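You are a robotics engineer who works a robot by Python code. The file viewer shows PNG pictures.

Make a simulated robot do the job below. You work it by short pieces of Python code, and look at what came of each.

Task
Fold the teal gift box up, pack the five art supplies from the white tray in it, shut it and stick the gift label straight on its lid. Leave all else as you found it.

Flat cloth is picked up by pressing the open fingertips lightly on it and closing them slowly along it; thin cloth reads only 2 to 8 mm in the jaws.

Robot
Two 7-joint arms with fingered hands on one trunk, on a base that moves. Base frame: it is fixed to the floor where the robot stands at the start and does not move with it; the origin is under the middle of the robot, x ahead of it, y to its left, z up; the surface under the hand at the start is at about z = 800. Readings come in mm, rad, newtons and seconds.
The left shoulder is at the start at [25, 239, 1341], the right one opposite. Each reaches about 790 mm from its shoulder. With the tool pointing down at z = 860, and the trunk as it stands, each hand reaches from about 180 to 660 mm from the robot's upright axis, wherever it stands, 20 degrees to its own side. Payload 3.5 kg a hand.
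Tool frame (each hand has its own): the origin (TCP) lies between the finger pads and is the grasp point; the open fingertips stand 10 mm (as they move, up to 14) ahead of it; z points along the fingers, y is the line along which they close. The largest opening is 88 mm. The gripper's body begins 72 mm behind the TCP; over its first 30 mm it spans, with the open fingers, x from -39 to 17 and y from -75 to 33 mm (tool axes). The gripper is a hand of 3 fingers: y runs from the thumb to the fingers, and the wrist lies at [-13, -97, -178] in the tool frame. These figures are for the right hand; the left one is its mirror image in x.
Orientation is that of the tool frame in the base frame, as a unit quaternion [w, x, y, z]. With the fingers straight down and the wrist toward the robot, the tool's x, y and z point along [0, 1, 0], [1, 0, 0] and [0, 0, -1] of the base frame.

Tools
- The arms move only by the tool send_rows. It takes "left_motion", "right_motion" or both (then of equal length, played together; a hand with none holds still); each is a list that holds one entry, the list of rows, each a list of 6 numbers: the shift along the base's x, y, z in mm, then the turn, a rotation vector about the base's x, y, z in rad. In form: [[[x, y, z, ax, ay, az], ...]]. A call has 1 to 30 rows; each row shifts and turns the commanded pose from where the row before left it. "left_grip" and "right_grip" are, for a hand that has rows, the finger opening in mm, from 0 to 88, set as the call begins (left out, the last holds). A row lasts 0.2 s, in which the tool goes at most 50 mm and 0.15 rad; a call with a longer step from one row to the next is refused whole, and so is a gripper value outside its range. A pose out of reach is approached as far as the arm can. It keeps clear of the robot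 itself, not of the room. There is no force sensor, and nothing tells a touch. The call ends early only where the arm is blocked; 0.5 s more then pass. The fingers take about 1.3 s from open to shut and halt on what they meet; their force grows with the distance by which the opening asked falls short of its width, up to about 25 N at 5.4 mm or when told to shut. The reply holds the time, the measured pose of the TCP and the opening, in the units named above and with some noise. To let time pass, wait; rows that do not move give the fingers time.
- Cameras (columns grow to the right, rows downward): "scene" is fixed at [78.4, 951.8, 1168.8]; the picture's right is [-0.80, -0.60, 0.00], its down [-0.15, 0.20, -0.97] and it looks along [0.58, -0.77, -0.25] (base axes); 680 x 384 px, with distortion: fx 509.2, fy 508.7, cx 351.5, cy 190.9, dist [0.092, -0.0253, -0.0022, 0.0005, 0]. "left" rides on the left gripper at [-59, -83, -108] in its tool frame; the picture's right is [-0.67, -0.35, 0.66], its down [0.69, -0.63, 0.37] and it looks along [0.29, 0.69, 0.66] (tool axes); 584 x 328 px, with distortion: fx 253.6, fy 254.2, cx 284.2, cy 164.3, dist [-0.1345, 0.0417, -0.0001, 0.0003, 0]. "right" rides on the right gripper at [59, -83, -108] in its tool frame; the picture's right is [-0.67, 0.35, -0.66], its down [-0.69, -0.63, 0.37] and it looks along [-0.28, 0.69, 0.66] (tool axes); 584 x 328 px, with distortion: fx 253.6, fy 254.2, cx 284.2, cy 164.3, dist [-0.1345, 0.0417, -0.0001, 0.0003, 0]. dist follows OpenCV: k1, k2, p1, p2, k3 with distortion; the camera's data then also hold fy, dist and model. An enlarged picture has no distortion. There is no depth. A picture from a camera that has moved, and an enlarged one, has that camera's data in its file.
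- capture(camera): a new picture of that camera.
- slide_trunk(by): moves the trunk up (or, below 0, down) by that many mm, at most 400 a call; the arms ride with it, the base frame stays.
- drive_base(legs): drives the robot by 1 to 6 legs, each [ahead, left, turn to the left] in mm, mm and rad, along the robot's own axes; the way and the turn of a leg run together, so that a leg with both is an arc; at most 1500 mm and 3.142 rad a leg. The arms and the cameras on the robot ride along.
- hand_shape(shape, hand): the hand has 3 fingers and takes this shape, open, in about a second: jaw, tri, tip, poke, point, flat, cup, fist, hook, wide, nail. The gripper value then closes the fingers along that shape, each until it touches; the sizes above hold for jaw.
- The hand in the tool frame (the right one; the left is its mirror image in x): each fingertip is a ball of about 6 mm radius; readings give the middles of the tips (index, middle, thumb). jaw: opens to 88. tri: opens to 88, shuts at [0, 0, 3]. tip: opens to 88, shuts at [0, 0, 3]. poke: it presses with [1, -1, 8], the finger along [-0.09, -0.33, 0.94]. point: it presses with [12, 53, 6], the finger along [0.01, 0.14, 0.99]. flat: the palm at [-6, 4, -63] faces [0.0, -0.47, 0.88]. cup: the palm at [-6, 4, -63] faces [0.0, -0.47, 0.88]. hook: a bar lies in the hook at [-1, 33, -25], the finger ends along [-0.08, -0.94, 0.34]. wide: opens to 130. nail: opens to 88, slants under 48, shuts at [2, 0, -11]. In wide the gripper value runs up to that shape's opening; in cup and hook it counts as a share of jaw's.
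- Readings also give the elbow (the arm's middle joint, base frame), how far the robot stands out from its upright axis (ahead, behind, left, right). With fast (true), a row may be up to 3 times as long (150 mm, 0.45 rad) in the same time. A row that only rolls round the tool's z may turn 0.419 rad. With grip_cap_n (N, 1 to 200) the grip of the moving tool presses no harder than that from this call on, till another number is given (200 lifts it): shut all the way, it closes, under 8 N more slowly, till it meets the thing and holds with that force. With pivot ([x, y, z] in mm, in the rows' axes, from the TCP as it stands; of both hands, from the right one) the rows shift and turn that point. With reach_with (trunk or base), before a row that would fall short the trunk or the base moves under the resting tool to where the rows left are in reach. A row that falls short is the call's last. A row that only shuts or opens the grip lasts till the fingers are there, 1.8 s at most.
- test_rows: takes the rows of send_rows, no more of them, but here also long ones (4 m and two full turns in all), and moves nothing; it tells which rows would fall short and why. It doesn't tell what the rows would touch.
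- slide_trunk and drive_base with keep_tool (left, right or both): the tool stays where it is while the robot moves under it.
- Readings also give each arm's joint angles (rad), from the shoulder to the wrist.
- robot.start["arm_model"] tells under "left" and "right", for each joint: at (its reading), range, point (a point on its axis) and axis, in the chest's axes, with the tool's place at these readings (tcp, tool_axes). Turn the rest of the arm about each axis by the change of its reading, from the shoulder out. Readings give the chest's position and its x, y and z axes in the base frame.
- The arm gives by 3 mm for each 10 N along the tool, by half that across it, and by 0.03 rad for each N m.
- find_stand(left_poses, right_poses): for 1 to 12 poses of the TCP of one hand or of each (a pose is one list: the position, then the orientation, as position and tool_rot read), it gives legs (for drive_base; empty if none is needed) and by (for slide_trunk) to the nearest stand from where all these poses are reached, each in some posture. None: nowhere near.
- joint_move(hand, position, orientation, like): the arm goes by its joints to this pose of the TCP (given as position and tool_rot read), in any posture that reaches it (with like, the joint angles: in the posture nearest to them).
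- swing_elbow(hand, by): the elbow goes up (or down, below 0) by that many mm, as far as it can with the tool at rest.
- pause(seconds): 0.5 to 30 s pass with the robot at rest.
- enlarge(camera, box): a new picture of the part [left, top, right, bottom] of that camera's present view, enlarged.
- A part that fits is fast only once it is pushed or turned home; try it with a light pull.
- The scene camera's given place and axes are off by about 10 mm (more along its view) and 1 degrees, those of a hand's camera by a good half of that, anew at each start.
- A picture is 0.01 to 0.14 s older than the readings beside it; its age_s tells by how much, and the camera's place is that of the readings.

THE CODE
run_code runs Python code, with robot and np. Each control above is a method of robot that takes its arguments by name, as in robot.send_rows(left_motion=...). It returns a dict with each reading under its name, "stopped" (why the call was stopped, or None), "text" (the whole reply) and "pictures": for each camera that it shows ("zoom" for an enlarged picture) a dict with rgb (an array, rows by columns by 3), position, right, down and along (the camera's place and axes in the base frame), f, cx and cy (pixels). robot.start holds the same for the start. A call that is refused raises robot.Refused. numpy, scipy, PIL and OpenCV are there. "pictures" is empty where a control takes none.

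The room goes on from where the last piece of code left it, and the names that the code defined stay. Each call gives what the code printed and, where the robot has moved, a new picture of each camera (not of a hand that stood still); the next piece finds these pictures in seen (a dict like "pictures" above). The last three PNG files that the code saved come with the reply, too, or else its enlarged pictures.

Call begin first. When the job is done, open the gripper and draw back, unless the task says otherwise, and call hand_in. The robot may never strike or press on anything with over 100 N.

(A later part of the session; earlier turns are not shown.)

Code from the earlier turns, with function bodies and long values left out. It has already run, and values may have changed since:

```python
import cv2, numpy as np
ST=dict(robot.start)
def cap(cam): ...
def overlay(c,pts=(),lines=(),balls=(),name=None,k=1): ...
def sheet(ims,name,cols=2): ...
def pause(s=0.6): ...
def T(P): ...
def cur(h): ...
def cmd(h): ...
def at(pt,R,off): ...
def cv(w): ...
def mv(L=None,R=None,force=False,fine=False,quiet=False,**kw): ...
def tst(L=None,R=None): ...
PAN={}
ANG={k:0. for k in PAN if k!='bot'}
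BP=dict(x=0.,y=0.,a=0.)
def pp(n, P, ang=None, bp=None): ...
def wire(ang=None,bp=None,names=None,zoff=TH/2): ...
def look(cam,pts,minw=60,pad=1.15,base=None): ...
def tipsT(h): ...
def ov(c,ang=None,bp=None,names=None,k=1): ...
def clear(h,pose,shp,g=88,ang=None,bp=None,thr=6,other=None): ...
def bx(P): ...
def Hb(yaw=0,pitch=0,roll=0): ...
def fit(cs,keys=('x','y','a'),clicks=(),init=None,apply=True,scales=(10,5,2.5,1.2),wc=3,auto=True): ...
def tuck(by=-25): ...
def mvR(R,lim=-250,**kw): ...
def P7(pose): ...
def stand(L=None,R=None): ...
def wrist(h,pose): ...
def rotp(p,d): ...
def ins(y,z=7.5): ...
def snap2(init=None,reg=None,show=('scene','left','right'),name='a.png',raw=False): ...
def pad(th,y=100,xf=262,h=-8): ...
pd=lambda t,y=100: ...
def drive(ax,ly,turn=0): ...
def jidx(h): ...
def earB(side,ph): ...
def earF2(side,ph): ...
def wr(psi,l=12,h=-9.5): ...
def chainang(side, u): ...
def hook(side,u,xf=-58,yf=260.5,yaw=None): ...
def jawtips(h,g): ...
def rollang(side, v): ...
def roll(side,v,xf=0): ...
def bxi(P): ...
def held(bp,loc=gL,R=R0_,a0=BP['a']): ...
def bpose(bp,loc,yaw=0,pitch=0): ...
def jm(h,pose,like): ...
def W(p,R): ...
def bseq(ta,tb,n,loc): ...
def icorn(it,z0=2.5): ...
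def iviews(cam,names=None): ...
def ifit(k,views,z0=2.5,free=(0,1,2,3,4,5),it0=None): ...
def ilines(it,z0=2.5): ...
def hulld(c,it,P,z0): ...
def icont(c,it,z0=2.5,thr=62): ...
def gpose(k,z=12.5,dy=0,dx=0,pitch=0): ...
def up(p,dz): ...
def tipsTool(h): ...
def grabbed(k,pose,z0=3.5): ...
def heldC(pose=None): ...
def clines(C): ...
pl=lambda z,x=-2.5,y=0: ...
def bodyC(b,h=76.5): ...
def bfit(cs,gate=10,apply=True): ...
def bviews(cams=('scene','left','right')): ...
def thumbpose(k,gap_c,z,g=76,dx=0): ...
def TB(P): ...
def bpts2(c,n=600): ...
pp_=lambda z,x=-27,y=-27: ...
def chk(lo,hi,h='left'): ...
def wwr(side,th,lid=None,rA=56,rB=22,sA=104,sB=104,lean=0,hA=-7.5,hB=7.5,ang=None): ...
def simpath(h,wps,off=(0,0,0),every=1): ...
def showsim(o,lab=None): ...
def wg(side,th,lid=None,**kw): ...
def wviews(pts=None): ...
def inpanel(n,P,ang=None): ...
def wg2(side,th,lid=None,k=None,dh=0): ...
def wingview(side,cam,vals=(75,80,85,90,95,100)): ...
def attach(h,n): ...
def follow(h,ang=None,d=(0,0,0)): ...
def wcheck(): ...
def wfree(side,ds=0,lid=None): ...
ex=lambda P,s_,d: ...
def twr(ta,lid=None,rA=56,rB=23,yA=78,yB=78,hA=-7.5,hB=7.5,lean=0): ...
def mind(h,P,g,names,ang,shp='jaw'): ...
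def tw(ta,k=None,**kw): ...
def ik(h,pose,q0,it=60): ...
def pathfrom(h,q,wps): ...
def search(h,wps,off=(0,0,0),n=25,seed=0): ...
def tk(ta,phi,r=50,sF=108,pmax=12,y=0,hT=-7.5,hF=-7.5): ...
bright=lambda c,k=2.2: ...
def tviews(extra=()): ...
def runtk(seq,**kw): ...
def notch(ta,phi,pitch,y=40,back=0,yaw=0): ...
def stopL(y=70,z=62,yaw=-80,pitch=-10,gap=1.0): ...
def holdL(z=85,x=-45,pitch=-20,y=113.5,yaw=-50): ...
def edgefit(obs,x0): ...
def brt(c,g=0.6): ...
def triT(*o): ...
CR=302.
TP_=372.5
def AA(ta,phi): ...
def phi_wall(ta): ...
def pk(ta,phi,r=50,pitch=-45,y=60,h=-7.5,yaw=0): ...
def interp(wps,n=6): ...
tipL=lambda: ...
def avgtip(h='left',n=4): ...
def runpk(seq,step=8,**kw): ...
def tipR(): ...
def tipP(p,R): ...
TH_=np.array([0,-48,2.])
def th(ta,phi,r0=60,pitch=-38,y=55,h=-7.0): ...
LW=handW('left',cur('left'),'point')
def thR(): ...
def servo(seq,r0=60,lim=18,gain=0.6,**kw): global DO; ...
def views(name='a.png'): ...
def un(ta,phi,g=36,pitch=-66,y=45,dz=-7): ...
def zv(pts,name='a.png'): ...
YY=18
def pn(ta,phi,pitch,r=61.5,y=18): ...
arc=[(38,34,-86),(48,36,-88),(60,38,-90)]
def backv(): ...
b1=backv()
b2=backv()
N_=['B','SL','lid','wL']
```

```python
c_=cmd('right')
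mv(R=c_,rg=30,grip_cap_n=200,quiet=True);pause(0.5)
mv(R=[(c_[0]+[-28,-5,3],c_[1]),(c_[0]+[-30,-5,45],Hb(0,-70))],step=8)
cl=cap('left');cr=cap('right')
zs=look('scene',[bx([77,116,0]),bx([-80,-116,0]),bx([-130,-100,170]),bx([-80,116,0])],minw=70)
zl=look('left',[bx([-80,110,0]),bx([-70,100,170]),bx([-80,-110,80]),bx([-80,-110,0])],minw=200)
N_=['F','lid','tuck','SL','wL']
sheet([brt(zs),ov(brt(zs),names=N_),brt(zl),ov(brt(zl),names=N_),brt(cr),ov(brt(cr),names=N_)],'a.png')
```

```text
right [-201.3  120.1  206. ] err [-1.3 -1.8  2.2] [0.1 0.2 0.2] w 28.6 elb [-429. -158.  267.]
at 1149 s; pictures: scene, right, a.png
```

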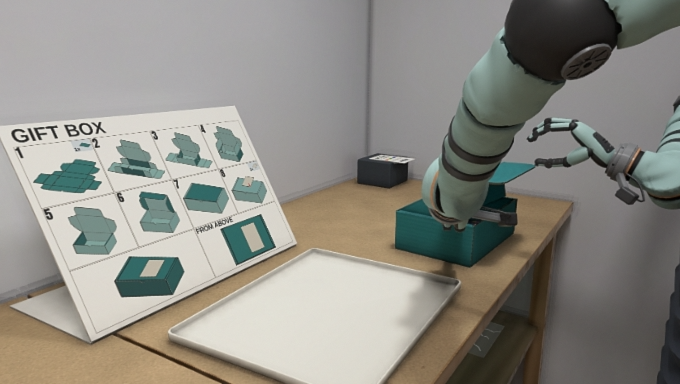

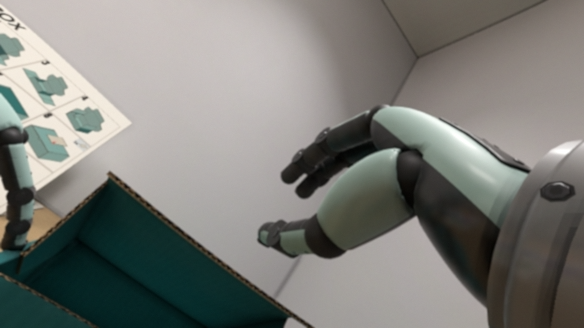

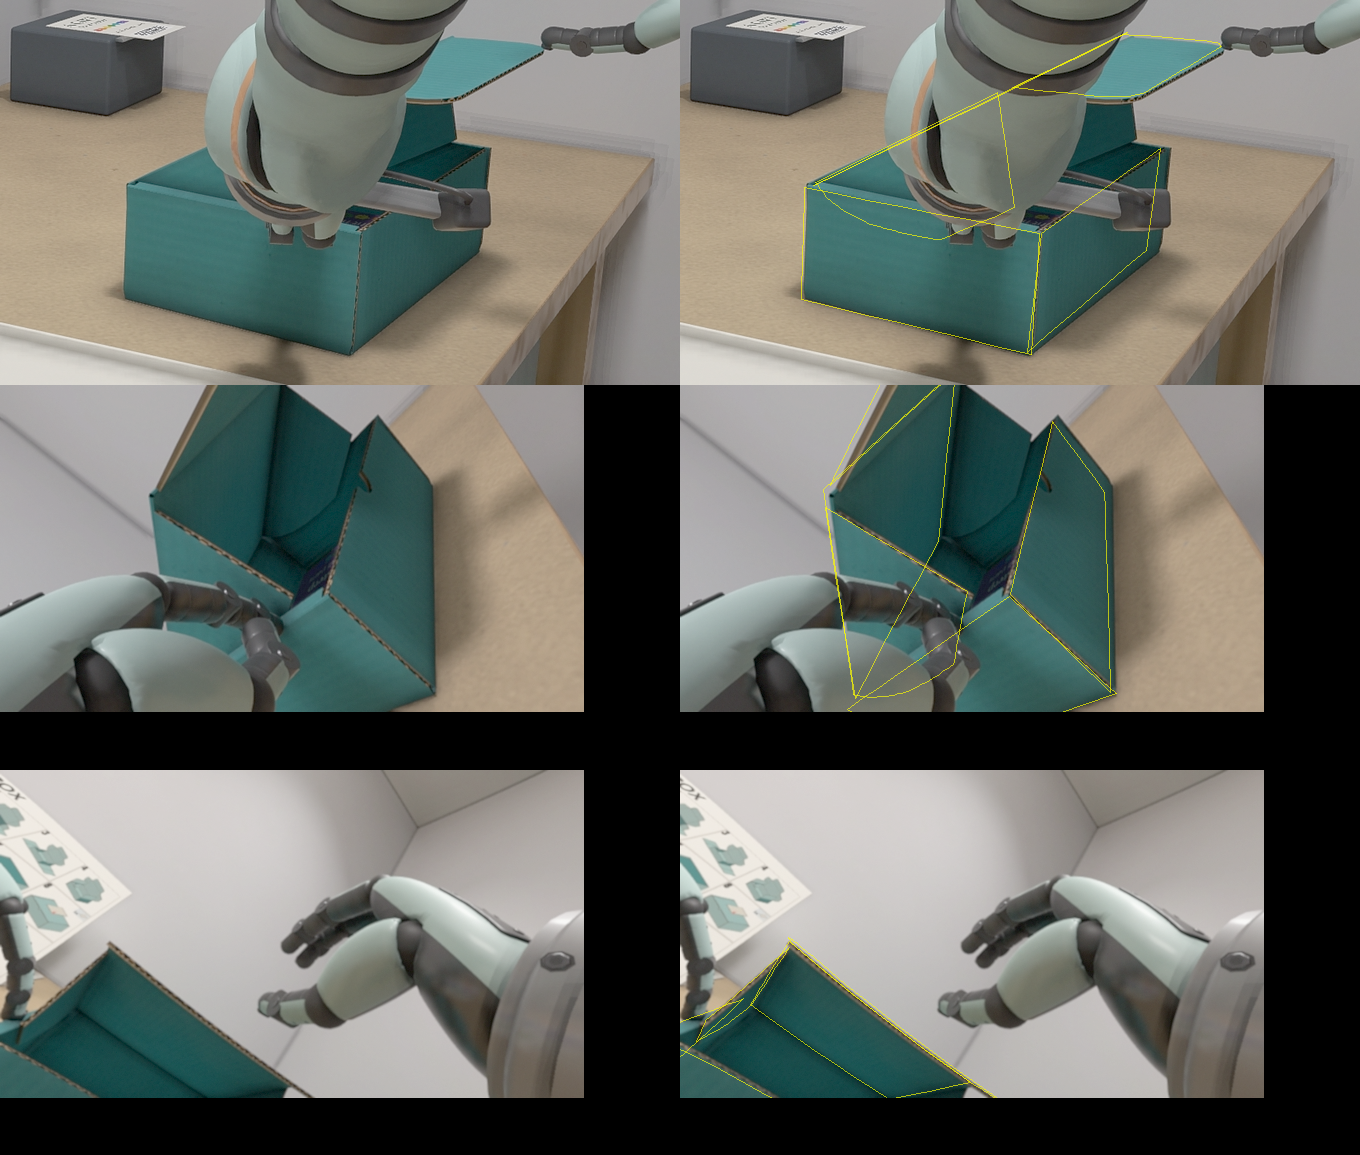

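```python
ck=[(zs,'F',(-151,-112,0),(489,149)),(zs,'F',(-151,114,0),(360,231)),(zs,'F',(-76,114,0),(353,351)),(zl,'F',(-151,-112,0),(376,34)),(zl,'F',(-151,114,0),(327,210)),(zl,'F',(-76,114,0),(434,306)),(zs,'SL',(74,190,0),(128,186)) ,
    (zl,'lid',(CR,104,0),(152,110)),(zs,'tuck',(367.4,93,0),(435,101)),(zs,'tuck',(367.4,-93,0),(542,46))]
print(PAN['SL'])
ck.pop(6)
fit([],('x','y','a','lid','tuck'),clicks=ck,auto=False);print('phi',180-ANG['lid']-ANG['B'],tipL())
ta0=ANG['tuck'];ph0=180-ANG['lid']-ANG['B']
P=th(ta0,ph0,r0=57,pitch=-30)[0]
mv(R=[(cmd('right')[0]+[15,20,25],Hb(0,-50)),up(P,25)],rg=84,step=15)
vs=views()
```

```text
('bot', (0, 115.3), (1, 0, 0), [(-77.5, 115.3), (77.5, 115.3), (77.5, 190.3), (-77.5, 190.3)])
fit {'x': -57.2, 'y': 100.0, 'a': -3.4, 'lid': 59.1, 'tuck': 31.9} median 1.38
phi 31.855236227207342 [-47.306 117.713  81.022]
right [-121.3  158.5  215.2] err [ 2.4 -0.6  1.1] [ 0.2 -0.  -0.1] w 81.6 elb [-376. -120.  287.]
at 1151 s; pictures: scene, right, left, a.png
```

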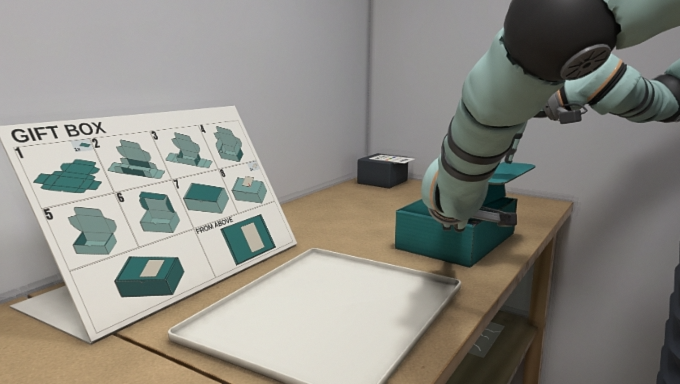

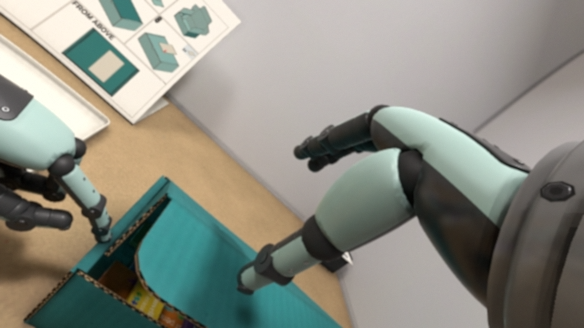

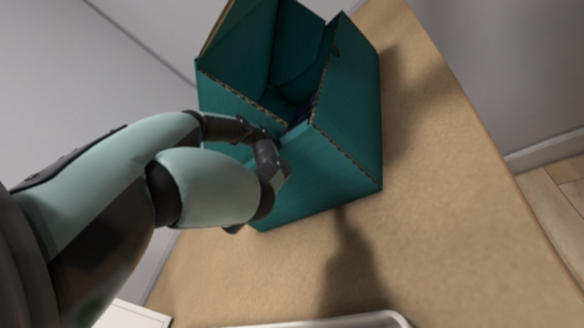

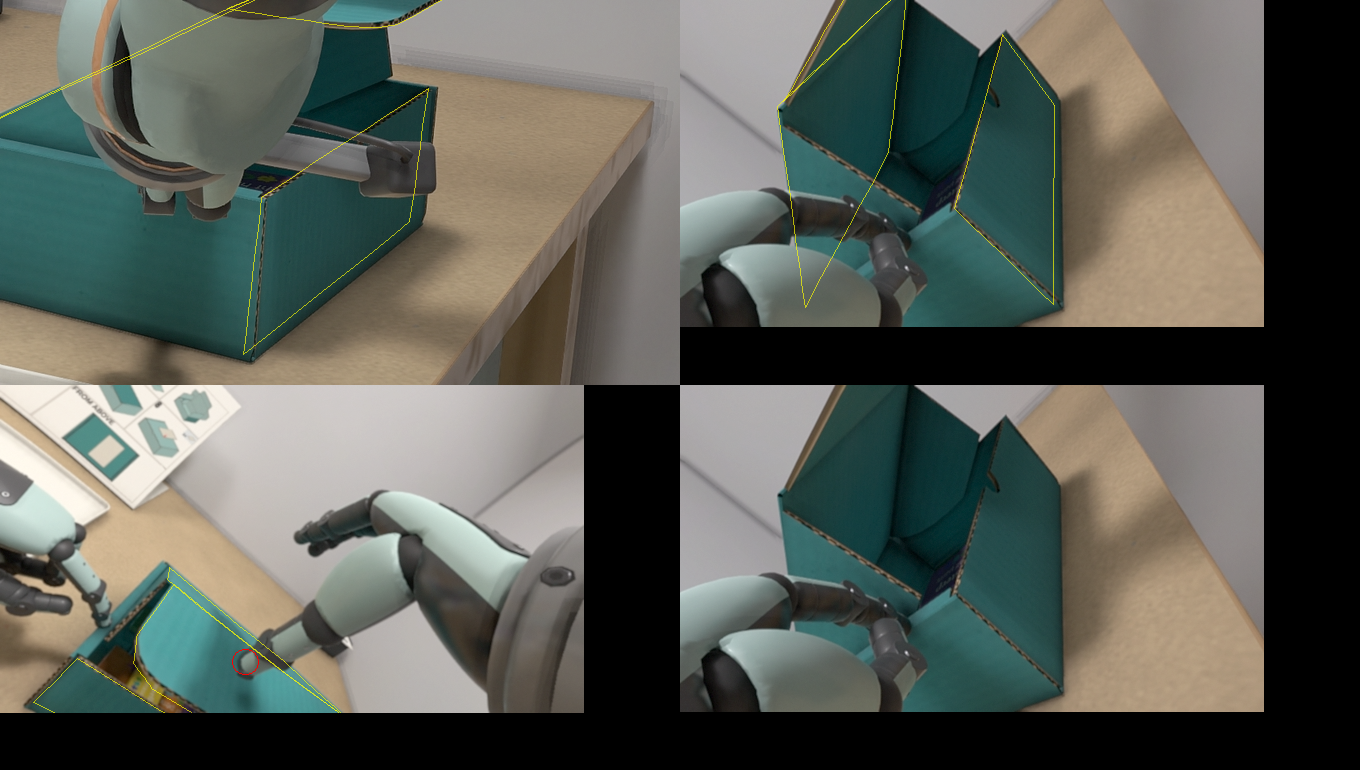

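```python
p_=bx([-1.5,2,0]);BP['x'],BP['y']=float(p_[0]),float(p_[1]);ANG['F']=88.5
def th(ta,phi,r0=60,pitch=None,y=55,h=-7.0):
    A=AA(ta,phi);r=r0-6*np.radians(ta-phi-28)
    if pitch is None: pitch=-5-0.42*(ta-phi)
    return at(pp('tuck',[CR+r,y,h],A),Hb(0,pitch),TH_),A
seq=[(32,32),(35,28),(40,24),(46,21),(53,19.5),(60,19)]
for s in seq+[(70,19),(80,19),(88,22)]:
    P,A_=th(*s,r0=58);print(s,bxi(P[0]+P[1]@TH_).round(),clear('right',P,'jaw',84,A_,other=LW))
DO=np.zeros(3)
mv(R=up(th(32,32,r0=58)[0],8),step=10,astep=0.08,quiet=True)
servo(seq,r0=58);vs=views()
```

```text
(32, 32) [-111.   55.  164.] thumb-tuck:0
(35, 28) [-116.   55.  147.] thumb-tuck:0
(40, 24) [-119.   55.  129.] thumb-tuck:0
(46, 21) [-119.   55.  113.] thumb-tuck:0
(53, 19.5) [-116.   55.  101.] thumb-tuck:0
(60, 19) [-112.   55.   94.] thumb-tuck:0
(70, 19) [-105.   55.   87.] thumb-tuck:0
(80, 19) [-98.  55.  82.] thumb-tuck:0
(88, 22) [-91.  55.  87.] thumb-tuck:0
(32, 32) miss [-1.1  0.  -0.3] DO [-0.6  0.  -0.2] tip [ -0.1 -48.4   2.7] arm [ 1.4 -1.3  1.1] L [-46. 117.  81.]
(35, 28) miss [ 0.9  0.  -0.5] DO [-0.1  0.  -0.5] tip [ -0.1 -48.4   2.7] arm [ 0.  -2.3  1.2] L [-46. 116.  80.]
(40, 24) miss [ 0.2  0.  -2.5] DO [ 0.  0. -2.] tip [  1.3 -49.6   1.3] arm [ 1.6 -0.2  2.5] L [-46. 116.  80.]
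(46, 21) miss [-5.2  0.  -1. ] DO [-3.1  0.  -2.5] tip [  1.  -43.4   1.8] arm [ 0.8 -0.5  1.2] L [-46. 116.  80.]
(53, 19.5) miss [-1.8  0.  -0.7] DO [-4.1  0.  -3. ] tip [  1.  -43.4   1.8] arm [0.6 0.1 1.4] L [-46. 116.  80.]
(60, 19) miss [-0.   0.  -1.2] DO [-4.2  0.  -3.7] tip [ -0.2 -43.7   1.9] arm [ 0.3 -0.8  2.4] L [-46. 116.  81.]
at 1159 s; pictures: scene, right, left, a.png
```

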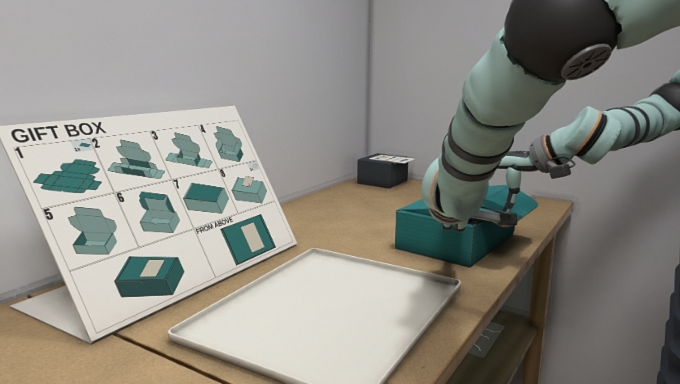

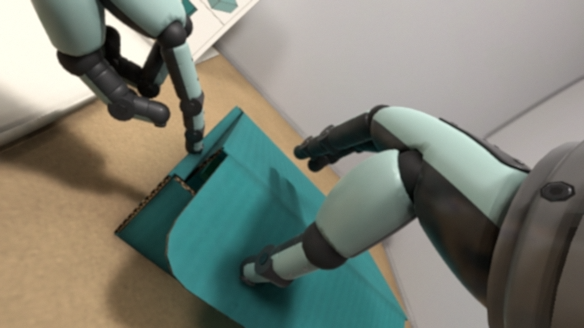

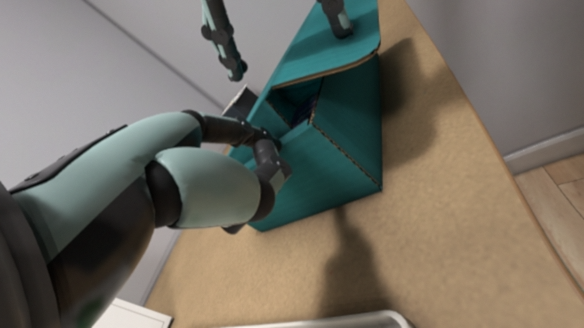

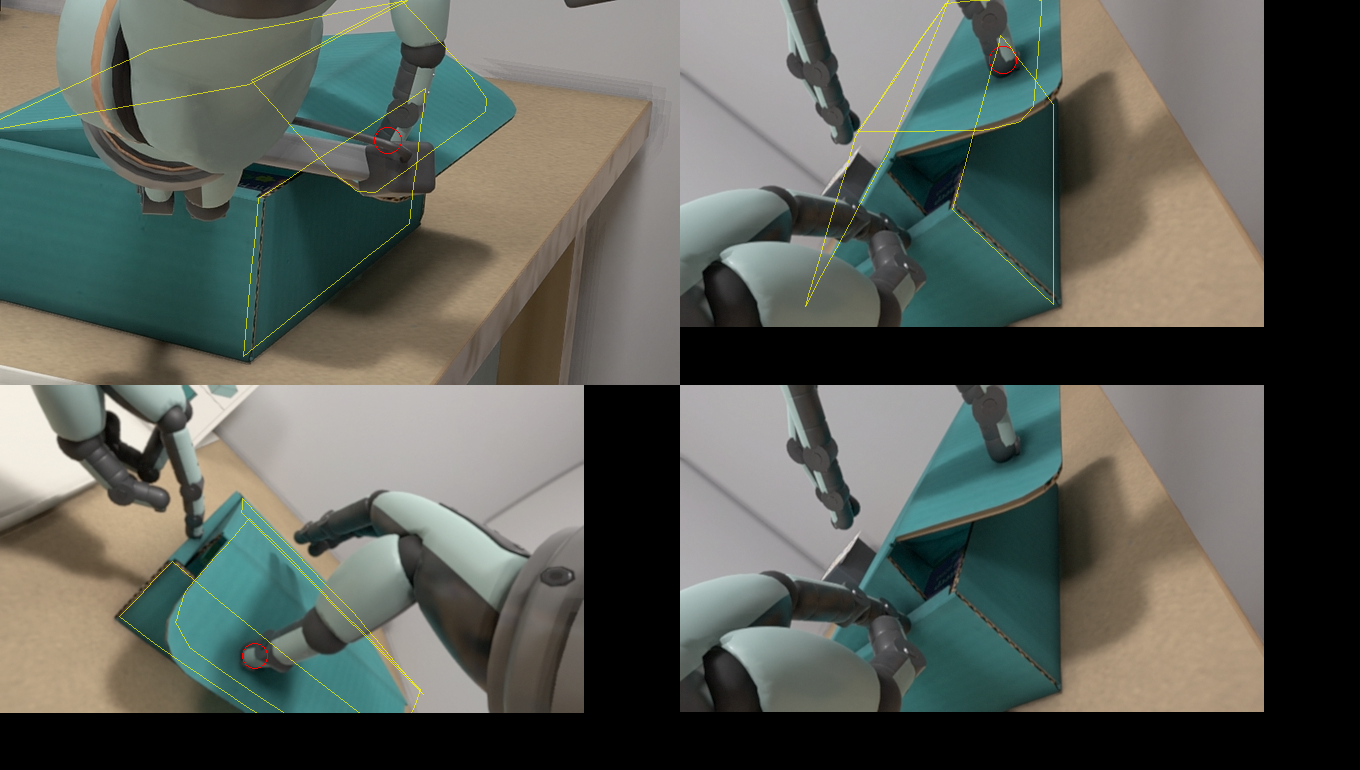

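```python
c_=cmd('right')
mv(R=[(c_[0]+[-6,0,14],c_[1]),(c_[0]+[-20,0,50],c_[1])],step=6)
pause(1);ANG.update(AA(32,13))
def fitv():
    global zl,zs,cr
    zs=look('scene',[bx([-80,-116,60]),bx([-140,-100,170]),bx([-140,100,60]),bx([-80,116,60])],minw=70)
    zl=look('left',[bx([-80,110,0]),bx([-70,100,170]),bx([-80,-110,80]),bx([-80,-110,0])],minw=200);cr=cap('right')
    N_=['F','lid','tuck']
    sheet([ov(brt(zs),names=N_),ov(brt(zl),names=N_),ov(brt(cr),names=N_),brt(zl)],'a.png')
fitv()
```

```text
right [-146.7  159.   162.5] err [ 1.3 -2.   1.4] [0.3 0.4 0.1] w 81.9 elb [-397. -117.  270.]
at 1165 s; pictures: scene, right, a.png
```

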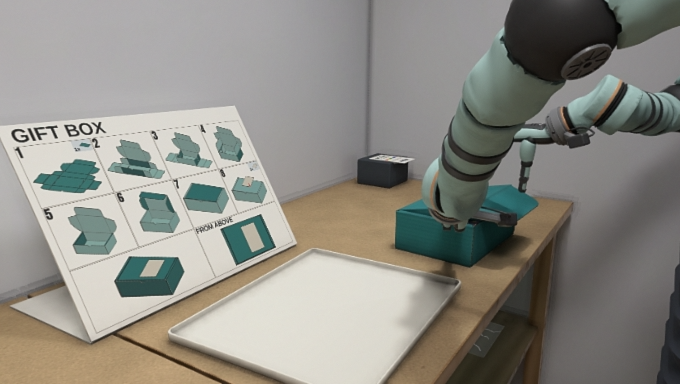

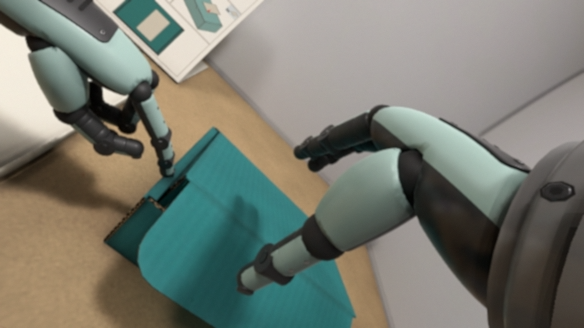

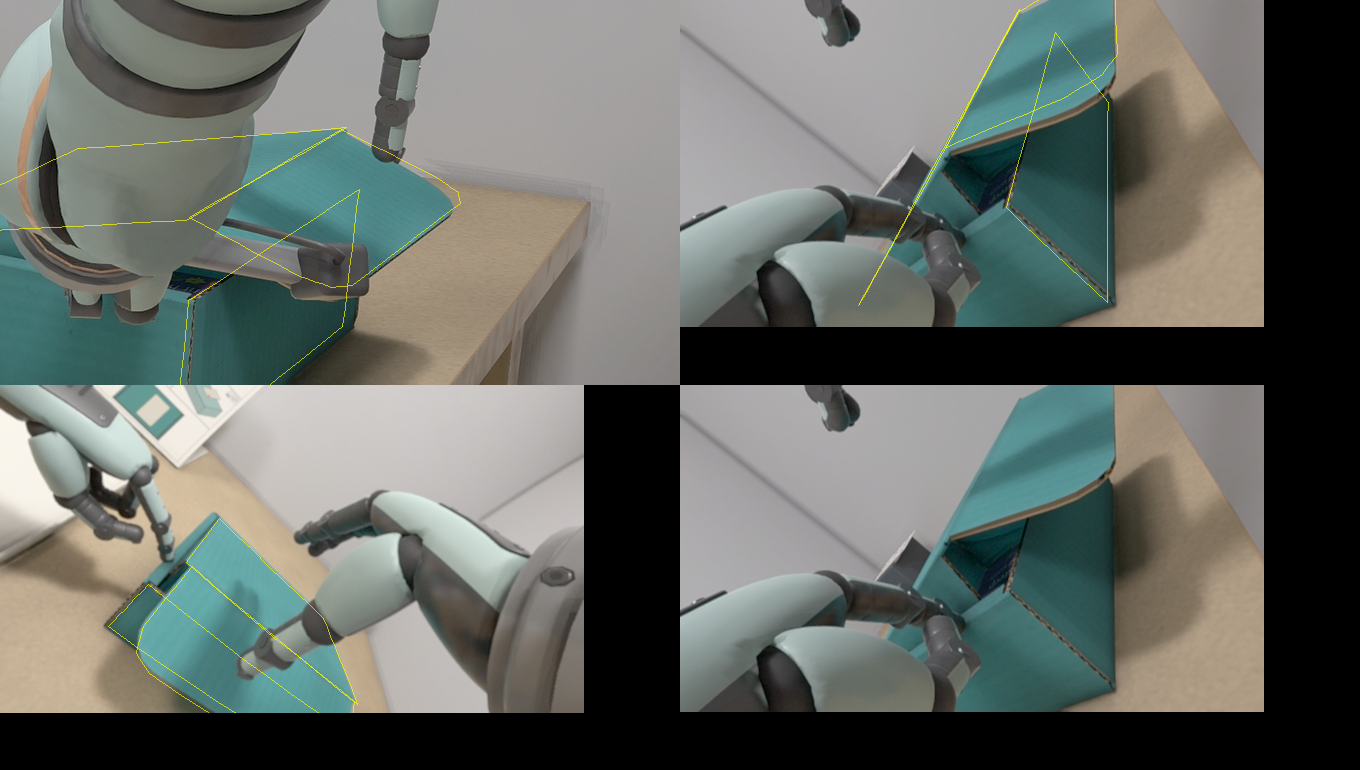

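```python
YY=28;ANG.update(AA(35,12.3))
P=un(35,12.3,y=YY,pitch=-64)[0];P=(P[0]+[-1,0,-5],P[1]);pre=(P[0]+[-20,0,0],P[1])
wl=[cur('right'),(pre[0]+[0,0,55],pre[1]),pre,P]
print([clear('right',w,'jaw',84 if i<4 else 36,thr=5,other=LW) for i,w in enumerate(interp(wl,4))])
seq=[(33,14,-66),(31,20,-68),(31,26,-68),(31,33,-66)]
w2=[un(a,b,y=YY,pitch=c,dz=-7)[0] for a,b,c in seq];tst(R=wl[1:]+w2)
mv(R=wl[1],rg=36,quiet=True);mv(R=wl[2:],step=8,quiet=True)
mv(R=w2,step=6,astep=0.04);ANG.update(AA(31,33))
vs=zv([pp('tuck',[TP_-20,YY+20,0]),pp('tuck',[CR,99,0])])
```

```text
['', '', '', '', '', '', '', '', '', '', '', '']
pred right elbow end [-427. -128.  259.] min y -131.0 min z 235.0 q [ 0.43  0.48 -1.39  1.7  -0.75 -1.83  2.43] short 0.0 
every row is in reach
right fingertips at the last pose, as now bent (base frame): [[412.0, 71.0, 1016.0], [413.0, 56.0, 1018.0], [372.0, 65.0, 930.0]]
right [-162.2  136.8  173.4] err [ 0.6  0.5 -0.7] [0.2 0.4 0.3] w 36.5 elb [-425. -129.  257.]
at 1173 s; pictures: scene, right, left, a.png
```

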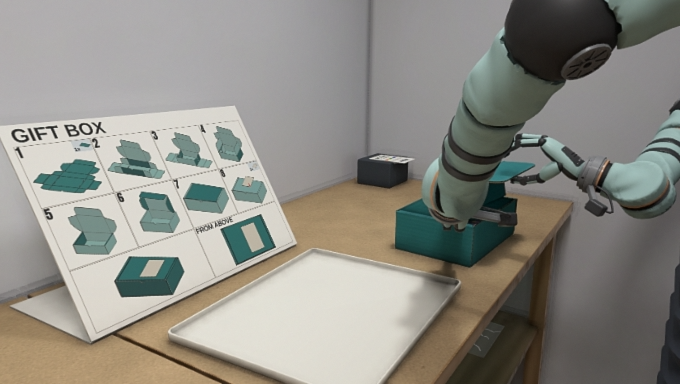

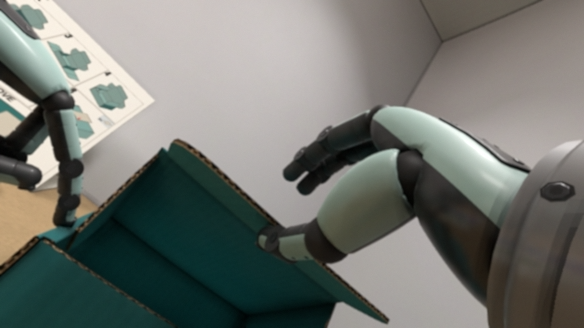

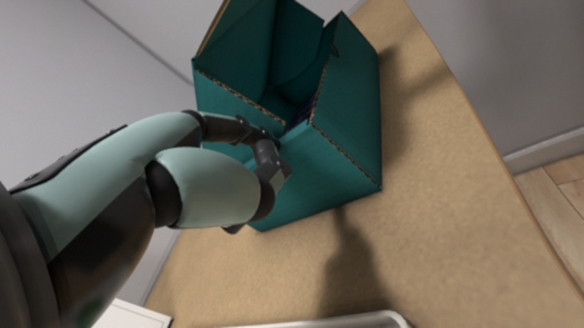

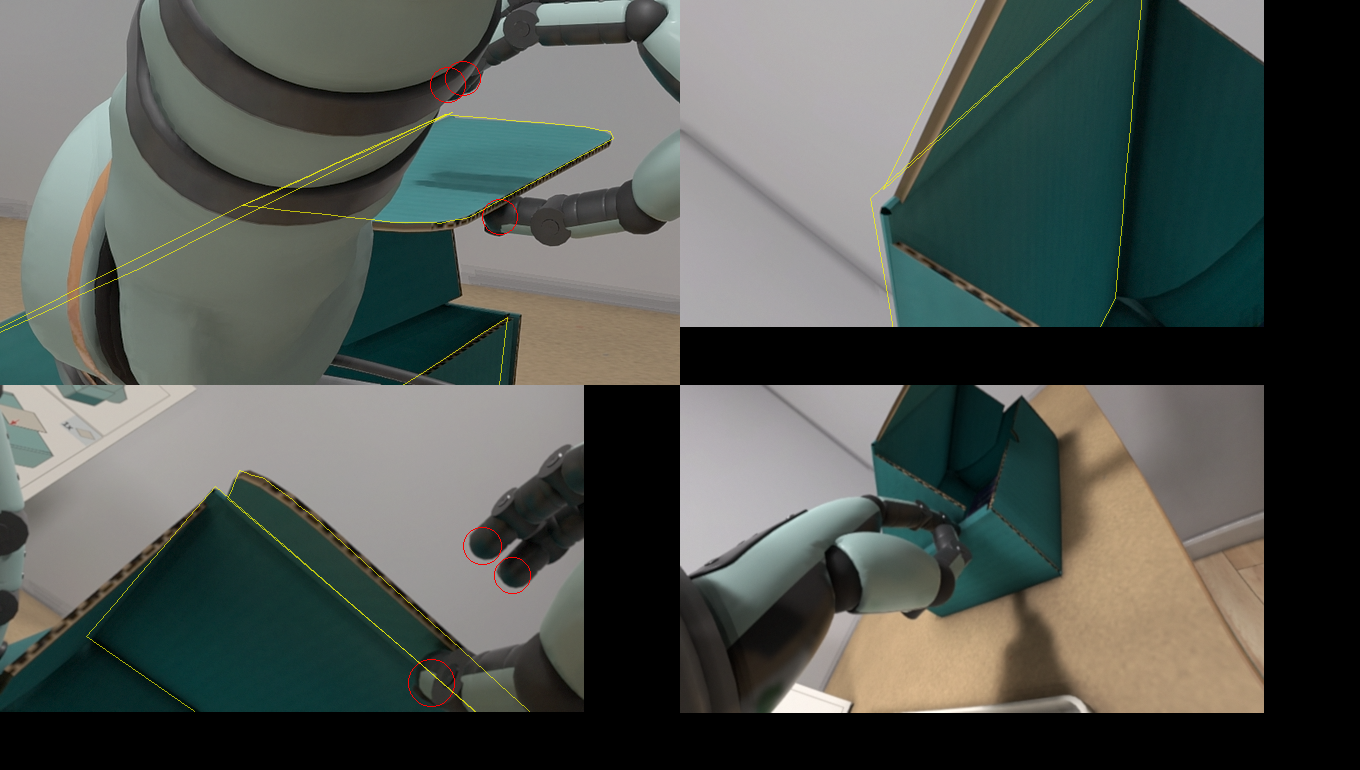

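```python
def cr_(ta,phi,th_=48,y=28,ze=-6,g=None,dl=1.5):
    A=AA(ta,phi);t=np.radians(th_)
    if g is None: g=(7.5-dl+(3.5-ze)*np.sin(t))/np.cos(t)-7.8
    ye=-g/2-6.5+4.2+5.5*g/88
    return at(pp('tuck',[TP_,y,0],A),Hb(0,-90-(ta-phi-th_)),[0,ye,ze]),g,A
mv(R=cr_(32,33,36,g=28)[0],rg=28,step=6,astep=0.05,quiet=True)
mv(R=cr_(32,33,48,g=19)[0],rg=19,step=6,astep=0.05,quiet=True)
P,g,A_=cr_(33,33.5);print(g)
mv(R=P,rg=g,step=4,astep=0.05,quiet=True)
arc=[(38,35),(45,36),(52,37)]
tst(R=[cr_(*s)[0] for s in arc+[(62,38),(74,38),(86,38)]])
mv(R=[cr_(*s)[0] for s in arc],step=4,astep=0.03);ANG.update(AA(*arc[-1]))
print(ST['right_gripper_width'],tipsTool('right'),tipL())
def zv2(name='a.png'):
    pts=[pp('tuck',[TP_-20,YY+20,0]),pp('tuck',[CR,99,0])]
    ims=[look(k,pts,minw=w) for k,w in(('scene',130),('left',230),('right',260))]+[backv()]
    sheet([overlay(brt(c,.75),lines=wire(names=['tuck','lid','F','B']),balls=T(np.array(tipsT('right')))) for c in ims],name);return ims
vs=zv2()
```

```text
11.717678190064984
pred right elbow end [-464.  -26.  224.] min y -142.0 min z 224.0 q [ 0.29  0.1  -1.02  0.86 -1.49 -1.87  3.  ] short 1.2 
every row is in reach
right fingertips at the last pose, as now bent (base frame): [[416.0, 72.0, 936.0], [416.0, 58.0, 938.0], [415.0, 67.0, 917.0]]
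right [-157.4  136.1  153.8] err [1.2 0.  1.5] [0.2 0.1 0.4] w 8.8 elb [-425. -134.  261.]
8.8 [[ 4.6  9.8  3.5]
 [-8.8  9.9  2.2]
 [ 0.2 -9.9  2.2]] [-46.755 115.684  79.542]
at 1179 s; pictures: scene, right, left, a.png
```

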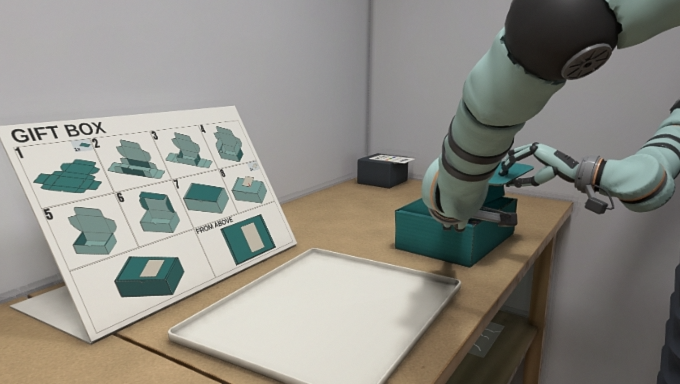

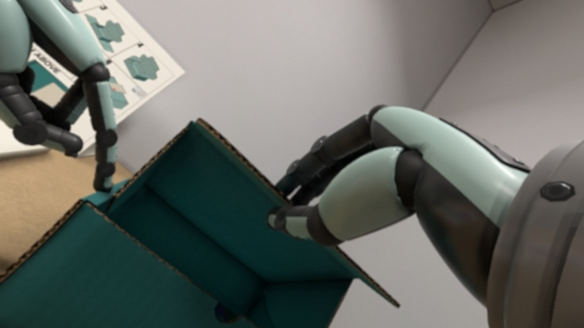

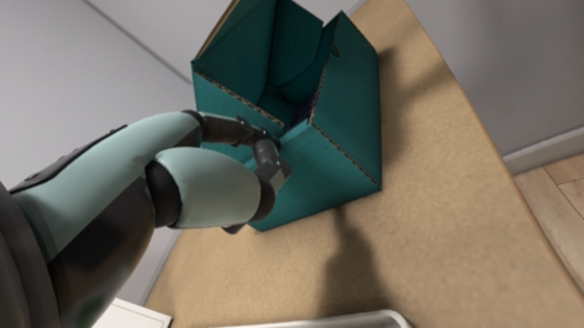

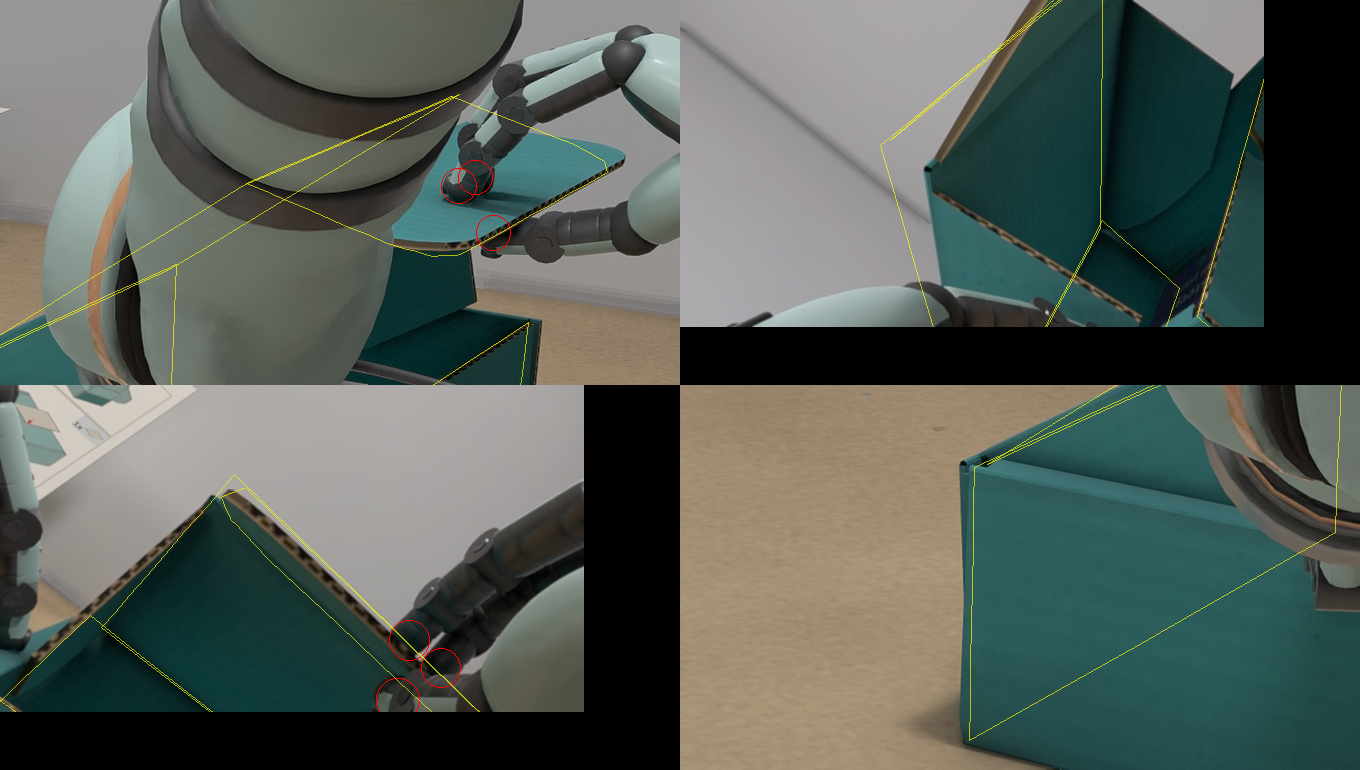

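```python
ck=[(vs[0],'tuck',(367.4,93,0),(452,246)),(vs[0],'tuck',(372.5,-80,0),(622,160)),(vs[1],'lid',(CR,104,0),(249,166)),(vs[2],'lid',(CR,104,0),(213,496-385)),(vs[3],'B',(151.5,112,0),(283,463-385))]
ANG.update(AA(35,31))
fit([],('B','lid','tuck'),clicks=ck,auto=False);print('phi',180-ANG['lid']-ANG['B'])
tp=np.array(tipsT('right'));print((inpanel('tuck',tp)-[CR,0,0]).round(1))
c_=cur('right');print('edge in tool',((pp('tuck',[TP_,28,0])-c_[0])@c_[1]).round(1))
z1=look('scene',[bx([-80,-116,80]),bx([0,-116,80]),bx([-80,-116,50])],minw=50);z2=look('left',[bx([-80,-116,80]),bx([40,-116,80]),bx([-80,-116,20])],minw=90)
z3=look('right',[tp[0],tp[2]],minw=110);z4=look('scene',[tp[0],tp[2]],minw=50)
sheet([brt(z1),brt(z2,.45),brt(z3,.5),brt(z4)],'a.png')
```

```text
fit {'B': 85.7, 'lid': 63.0, 'tuck': 32.7} median 0.63
phi 31.341842417431508
[[45.5 32.7 -6.1]
 [46.4 19.3 -6.9]
 [57.7 28.3  9.4]]
edge in tool [  0.   -9.4 -13.7]
at 1179 s; pictures: a.png
```

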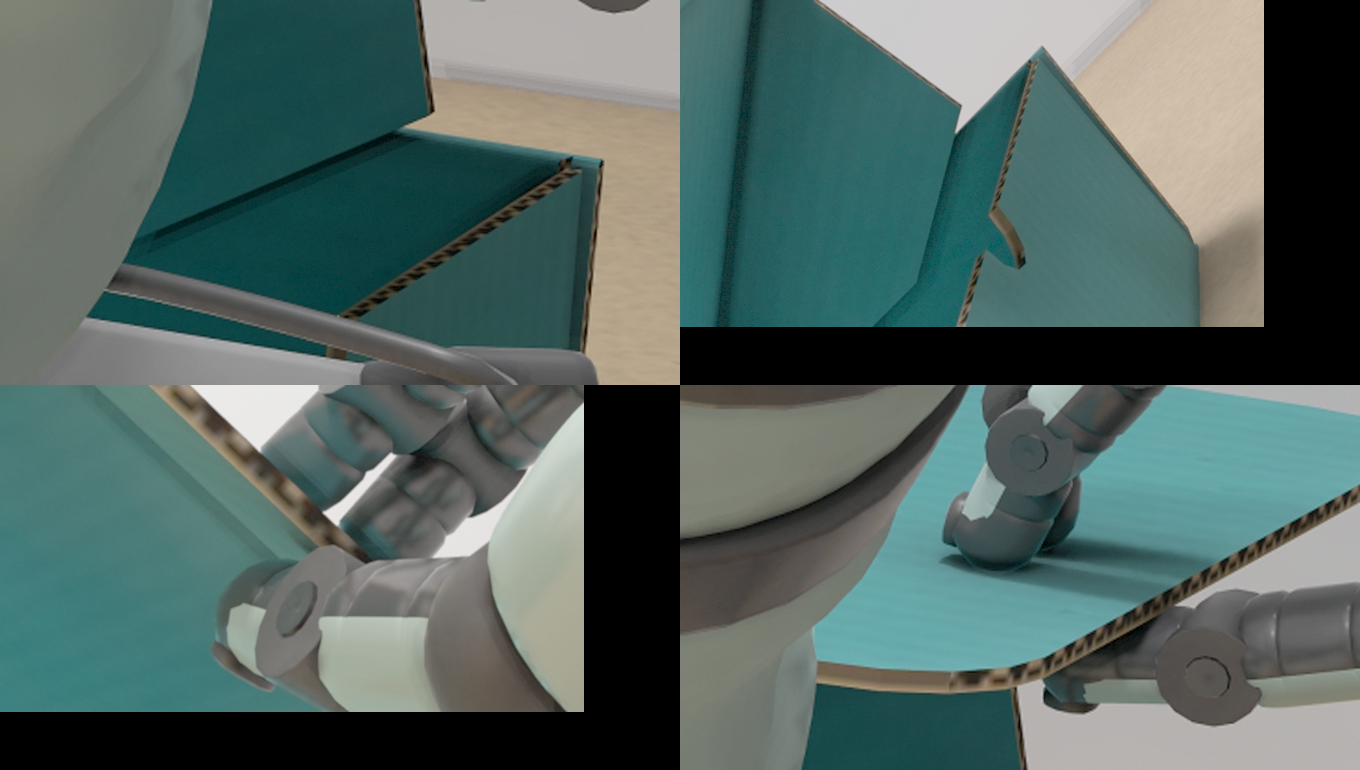

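```python
ANG['B']=86.5
mv(R=cr_(32.7,31.3,38,g=18,ze=-9)[0],rg=20,step=4,astep=0.04,quiet=True)
mv(R=cr_(32.7,31.3,56,g=20,ze=-5)[0],step=5,astep=0.04,quiet=True)
mv(R=cr_(33,31,56,g=14,ze=-5)[0],rg=15.5,step=4,astep=0.04,quiet=True);pause(0.5);print(tipsTool('right'))
ANG['B']=85.5
def cr2(ta,phi,th_=56,g=14,ze=-5): return cr_(ta,phi,th_,g=g,ze=ze)[0]
mv(R=[cr2(38,30.5,58),cr2(44,30,60),cr2(50,30,60)],step=3,astep=0.03);ANG.update(AA(48,30))
print(ST['right_gripper_width'],tipsTool('right'),tipL())
vs=zv2()
```

```text
[[  5.5  14.1   3.5]
 [-10.   12.3   2.8]
 [  0.5 -15.3   2.8]]
right [-163.   136.3  131.6] err [-0.8 -0.   0.5] [ 0.1  0.1 -0. ] w 15.5 elb [-428. -132.  257.]
15.5 [[  5.1  10.7   2. ]
 [ -8.9  12.1   3.1]
 [  0.  -14.5   1.7]] [-45.32  116.665  81.279]
at 1185 s; pictures: scene, right, left, a.png
```

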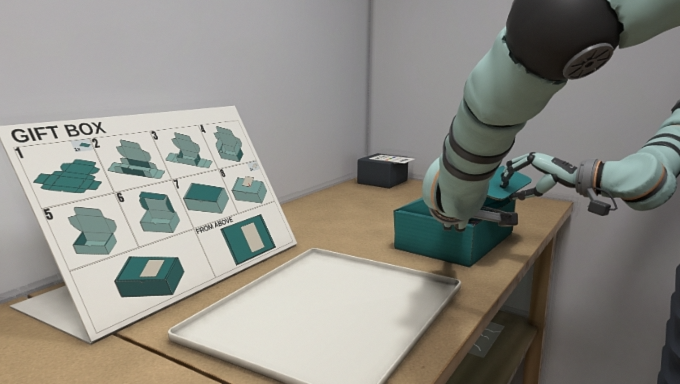

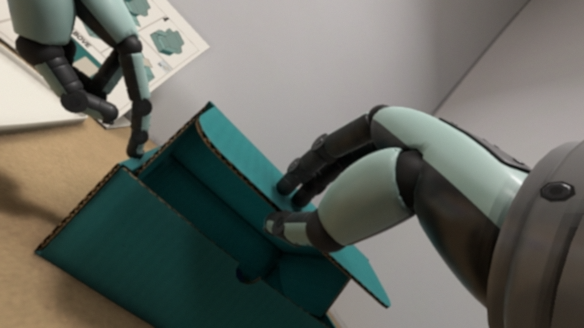

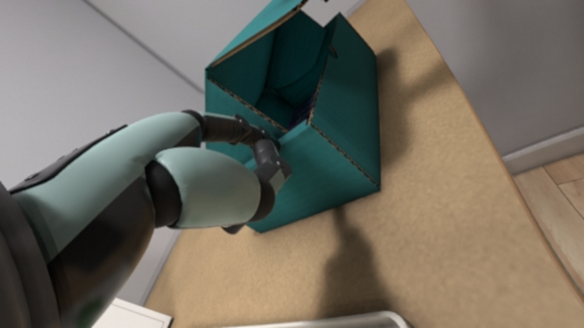

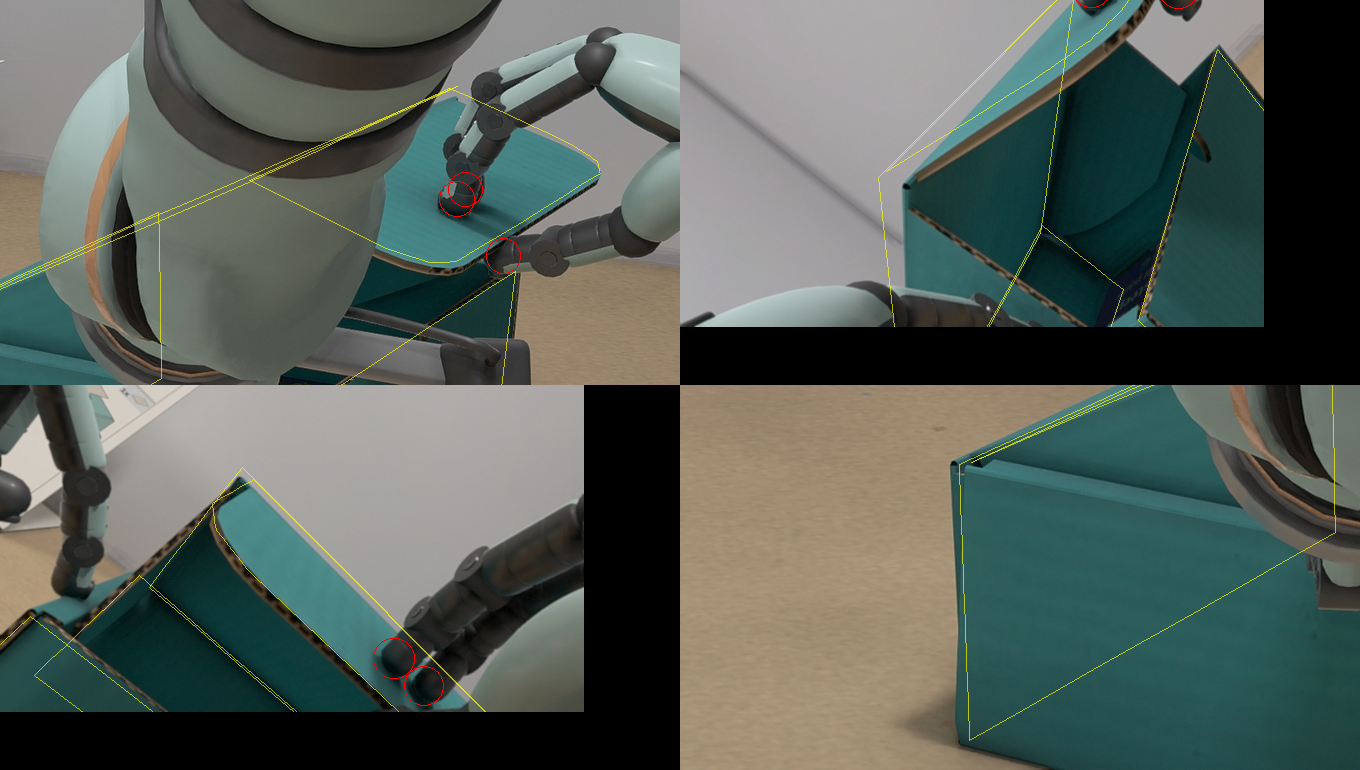

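```python
ck=[(vs[0],'tuck',(367.4,93,0),(437,271)),(vs[0],'tuck',(372.5,-80,0),(598,181)),(vs[1],'lid',(CR,104,0),(226,184)),(vs[2],'lid',(CR,104,0),(240,480-385)),(vs[3],'B',(151.5,112,0),(275,463-385)),
 (vs[1],'F',(-151,-112,0),(537,47)),(vs[0],'F',(-151,-112,0),(519,273)),(vs[2],'F',(-151,114,0),(35,614-385)),(vs[3],'B',(76,115,0),(282,740-385))]
fit([],('x','y','a','B','lid','tuck'),clicks=ck,auto=False);print('phi',180-ANG['lid']-ANG['B'])
tp=np.array(tipsT('right'));print((inpanel('tuck',tp)-[CR,0,0]).round(1),tipL())
c_=cur('right');print('edge in tool',((pp('tuck',[TP_,28,0])-c_[0])@c_[1]).round(1))
mv(L=up(cmd('left'),-2),quiet=True)
ta0=ANG['tuck'];ph0=180-ANG['lid']-ANG['B']
YY=float(bxi(cmd('right')[0])[1])
def cr2(ta,phi,th_=56,g=14,ze=-5): return cr_(ta,phi,th_,g=g,ze=ze,y=YY)[0]
print('offset now',(cr2(ta0,ph0,60)[0]-cmd('right')[0]).round(1))
```

```text
fit {'x': -58.1, 'y': 99.9, 'a': -3.0, 'B': 83.7, 'lid': 68.8, 'tuck': 44.8} median 1.0
phi 27.510543654239115
[[48.9 35.9 -7.3]
 [47.3 21.9 -7.1]
 [70.4 31.   6. ]] [-44.996 119.157  81.279]
edge in tool [ -3.  -11.3  -3.4]
offset now [-1.4  0.1 -3.2]
at 1186 s; pictures: scene
```

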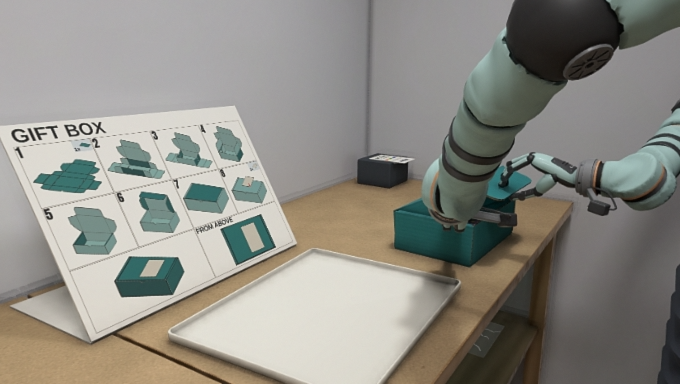

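```python
OF=np.array([1.4,0,3.2])
def cr3(ta,phi,th_=60,g=14,ze=-5):
    P=cr2(ta,phi,th_,g,ze);return (P[0]+OF,P[1])
mv(R=[cr3(52,27.5),cr3(59,28),cr3(66,29)],step=3,astep=0.03);ANG.update(AA(66,29))
print(ST['right_gripper_width'],tipsTool('right'),tipL(),ST['right_joint angles'])
vs=zv2()
```

```text
right [-152.9  136.5  119.2] err [-2.1  0.7  3.1] [ 0.1 -0.2  0.2] w 13.7 elb [-435. -103.  245.]
13.7 [[  5.5  14.1   3.3]
 [ -9.7  11.9   3. ]
 [ -0.1 -14.    3.5]] [-45.094 118.684  79.653] [0.405, 0.374, -1.393, 1.401, -0.85, -1.787, 2.618]
at 1188 s; pictures: scene, right, left, a.png
```

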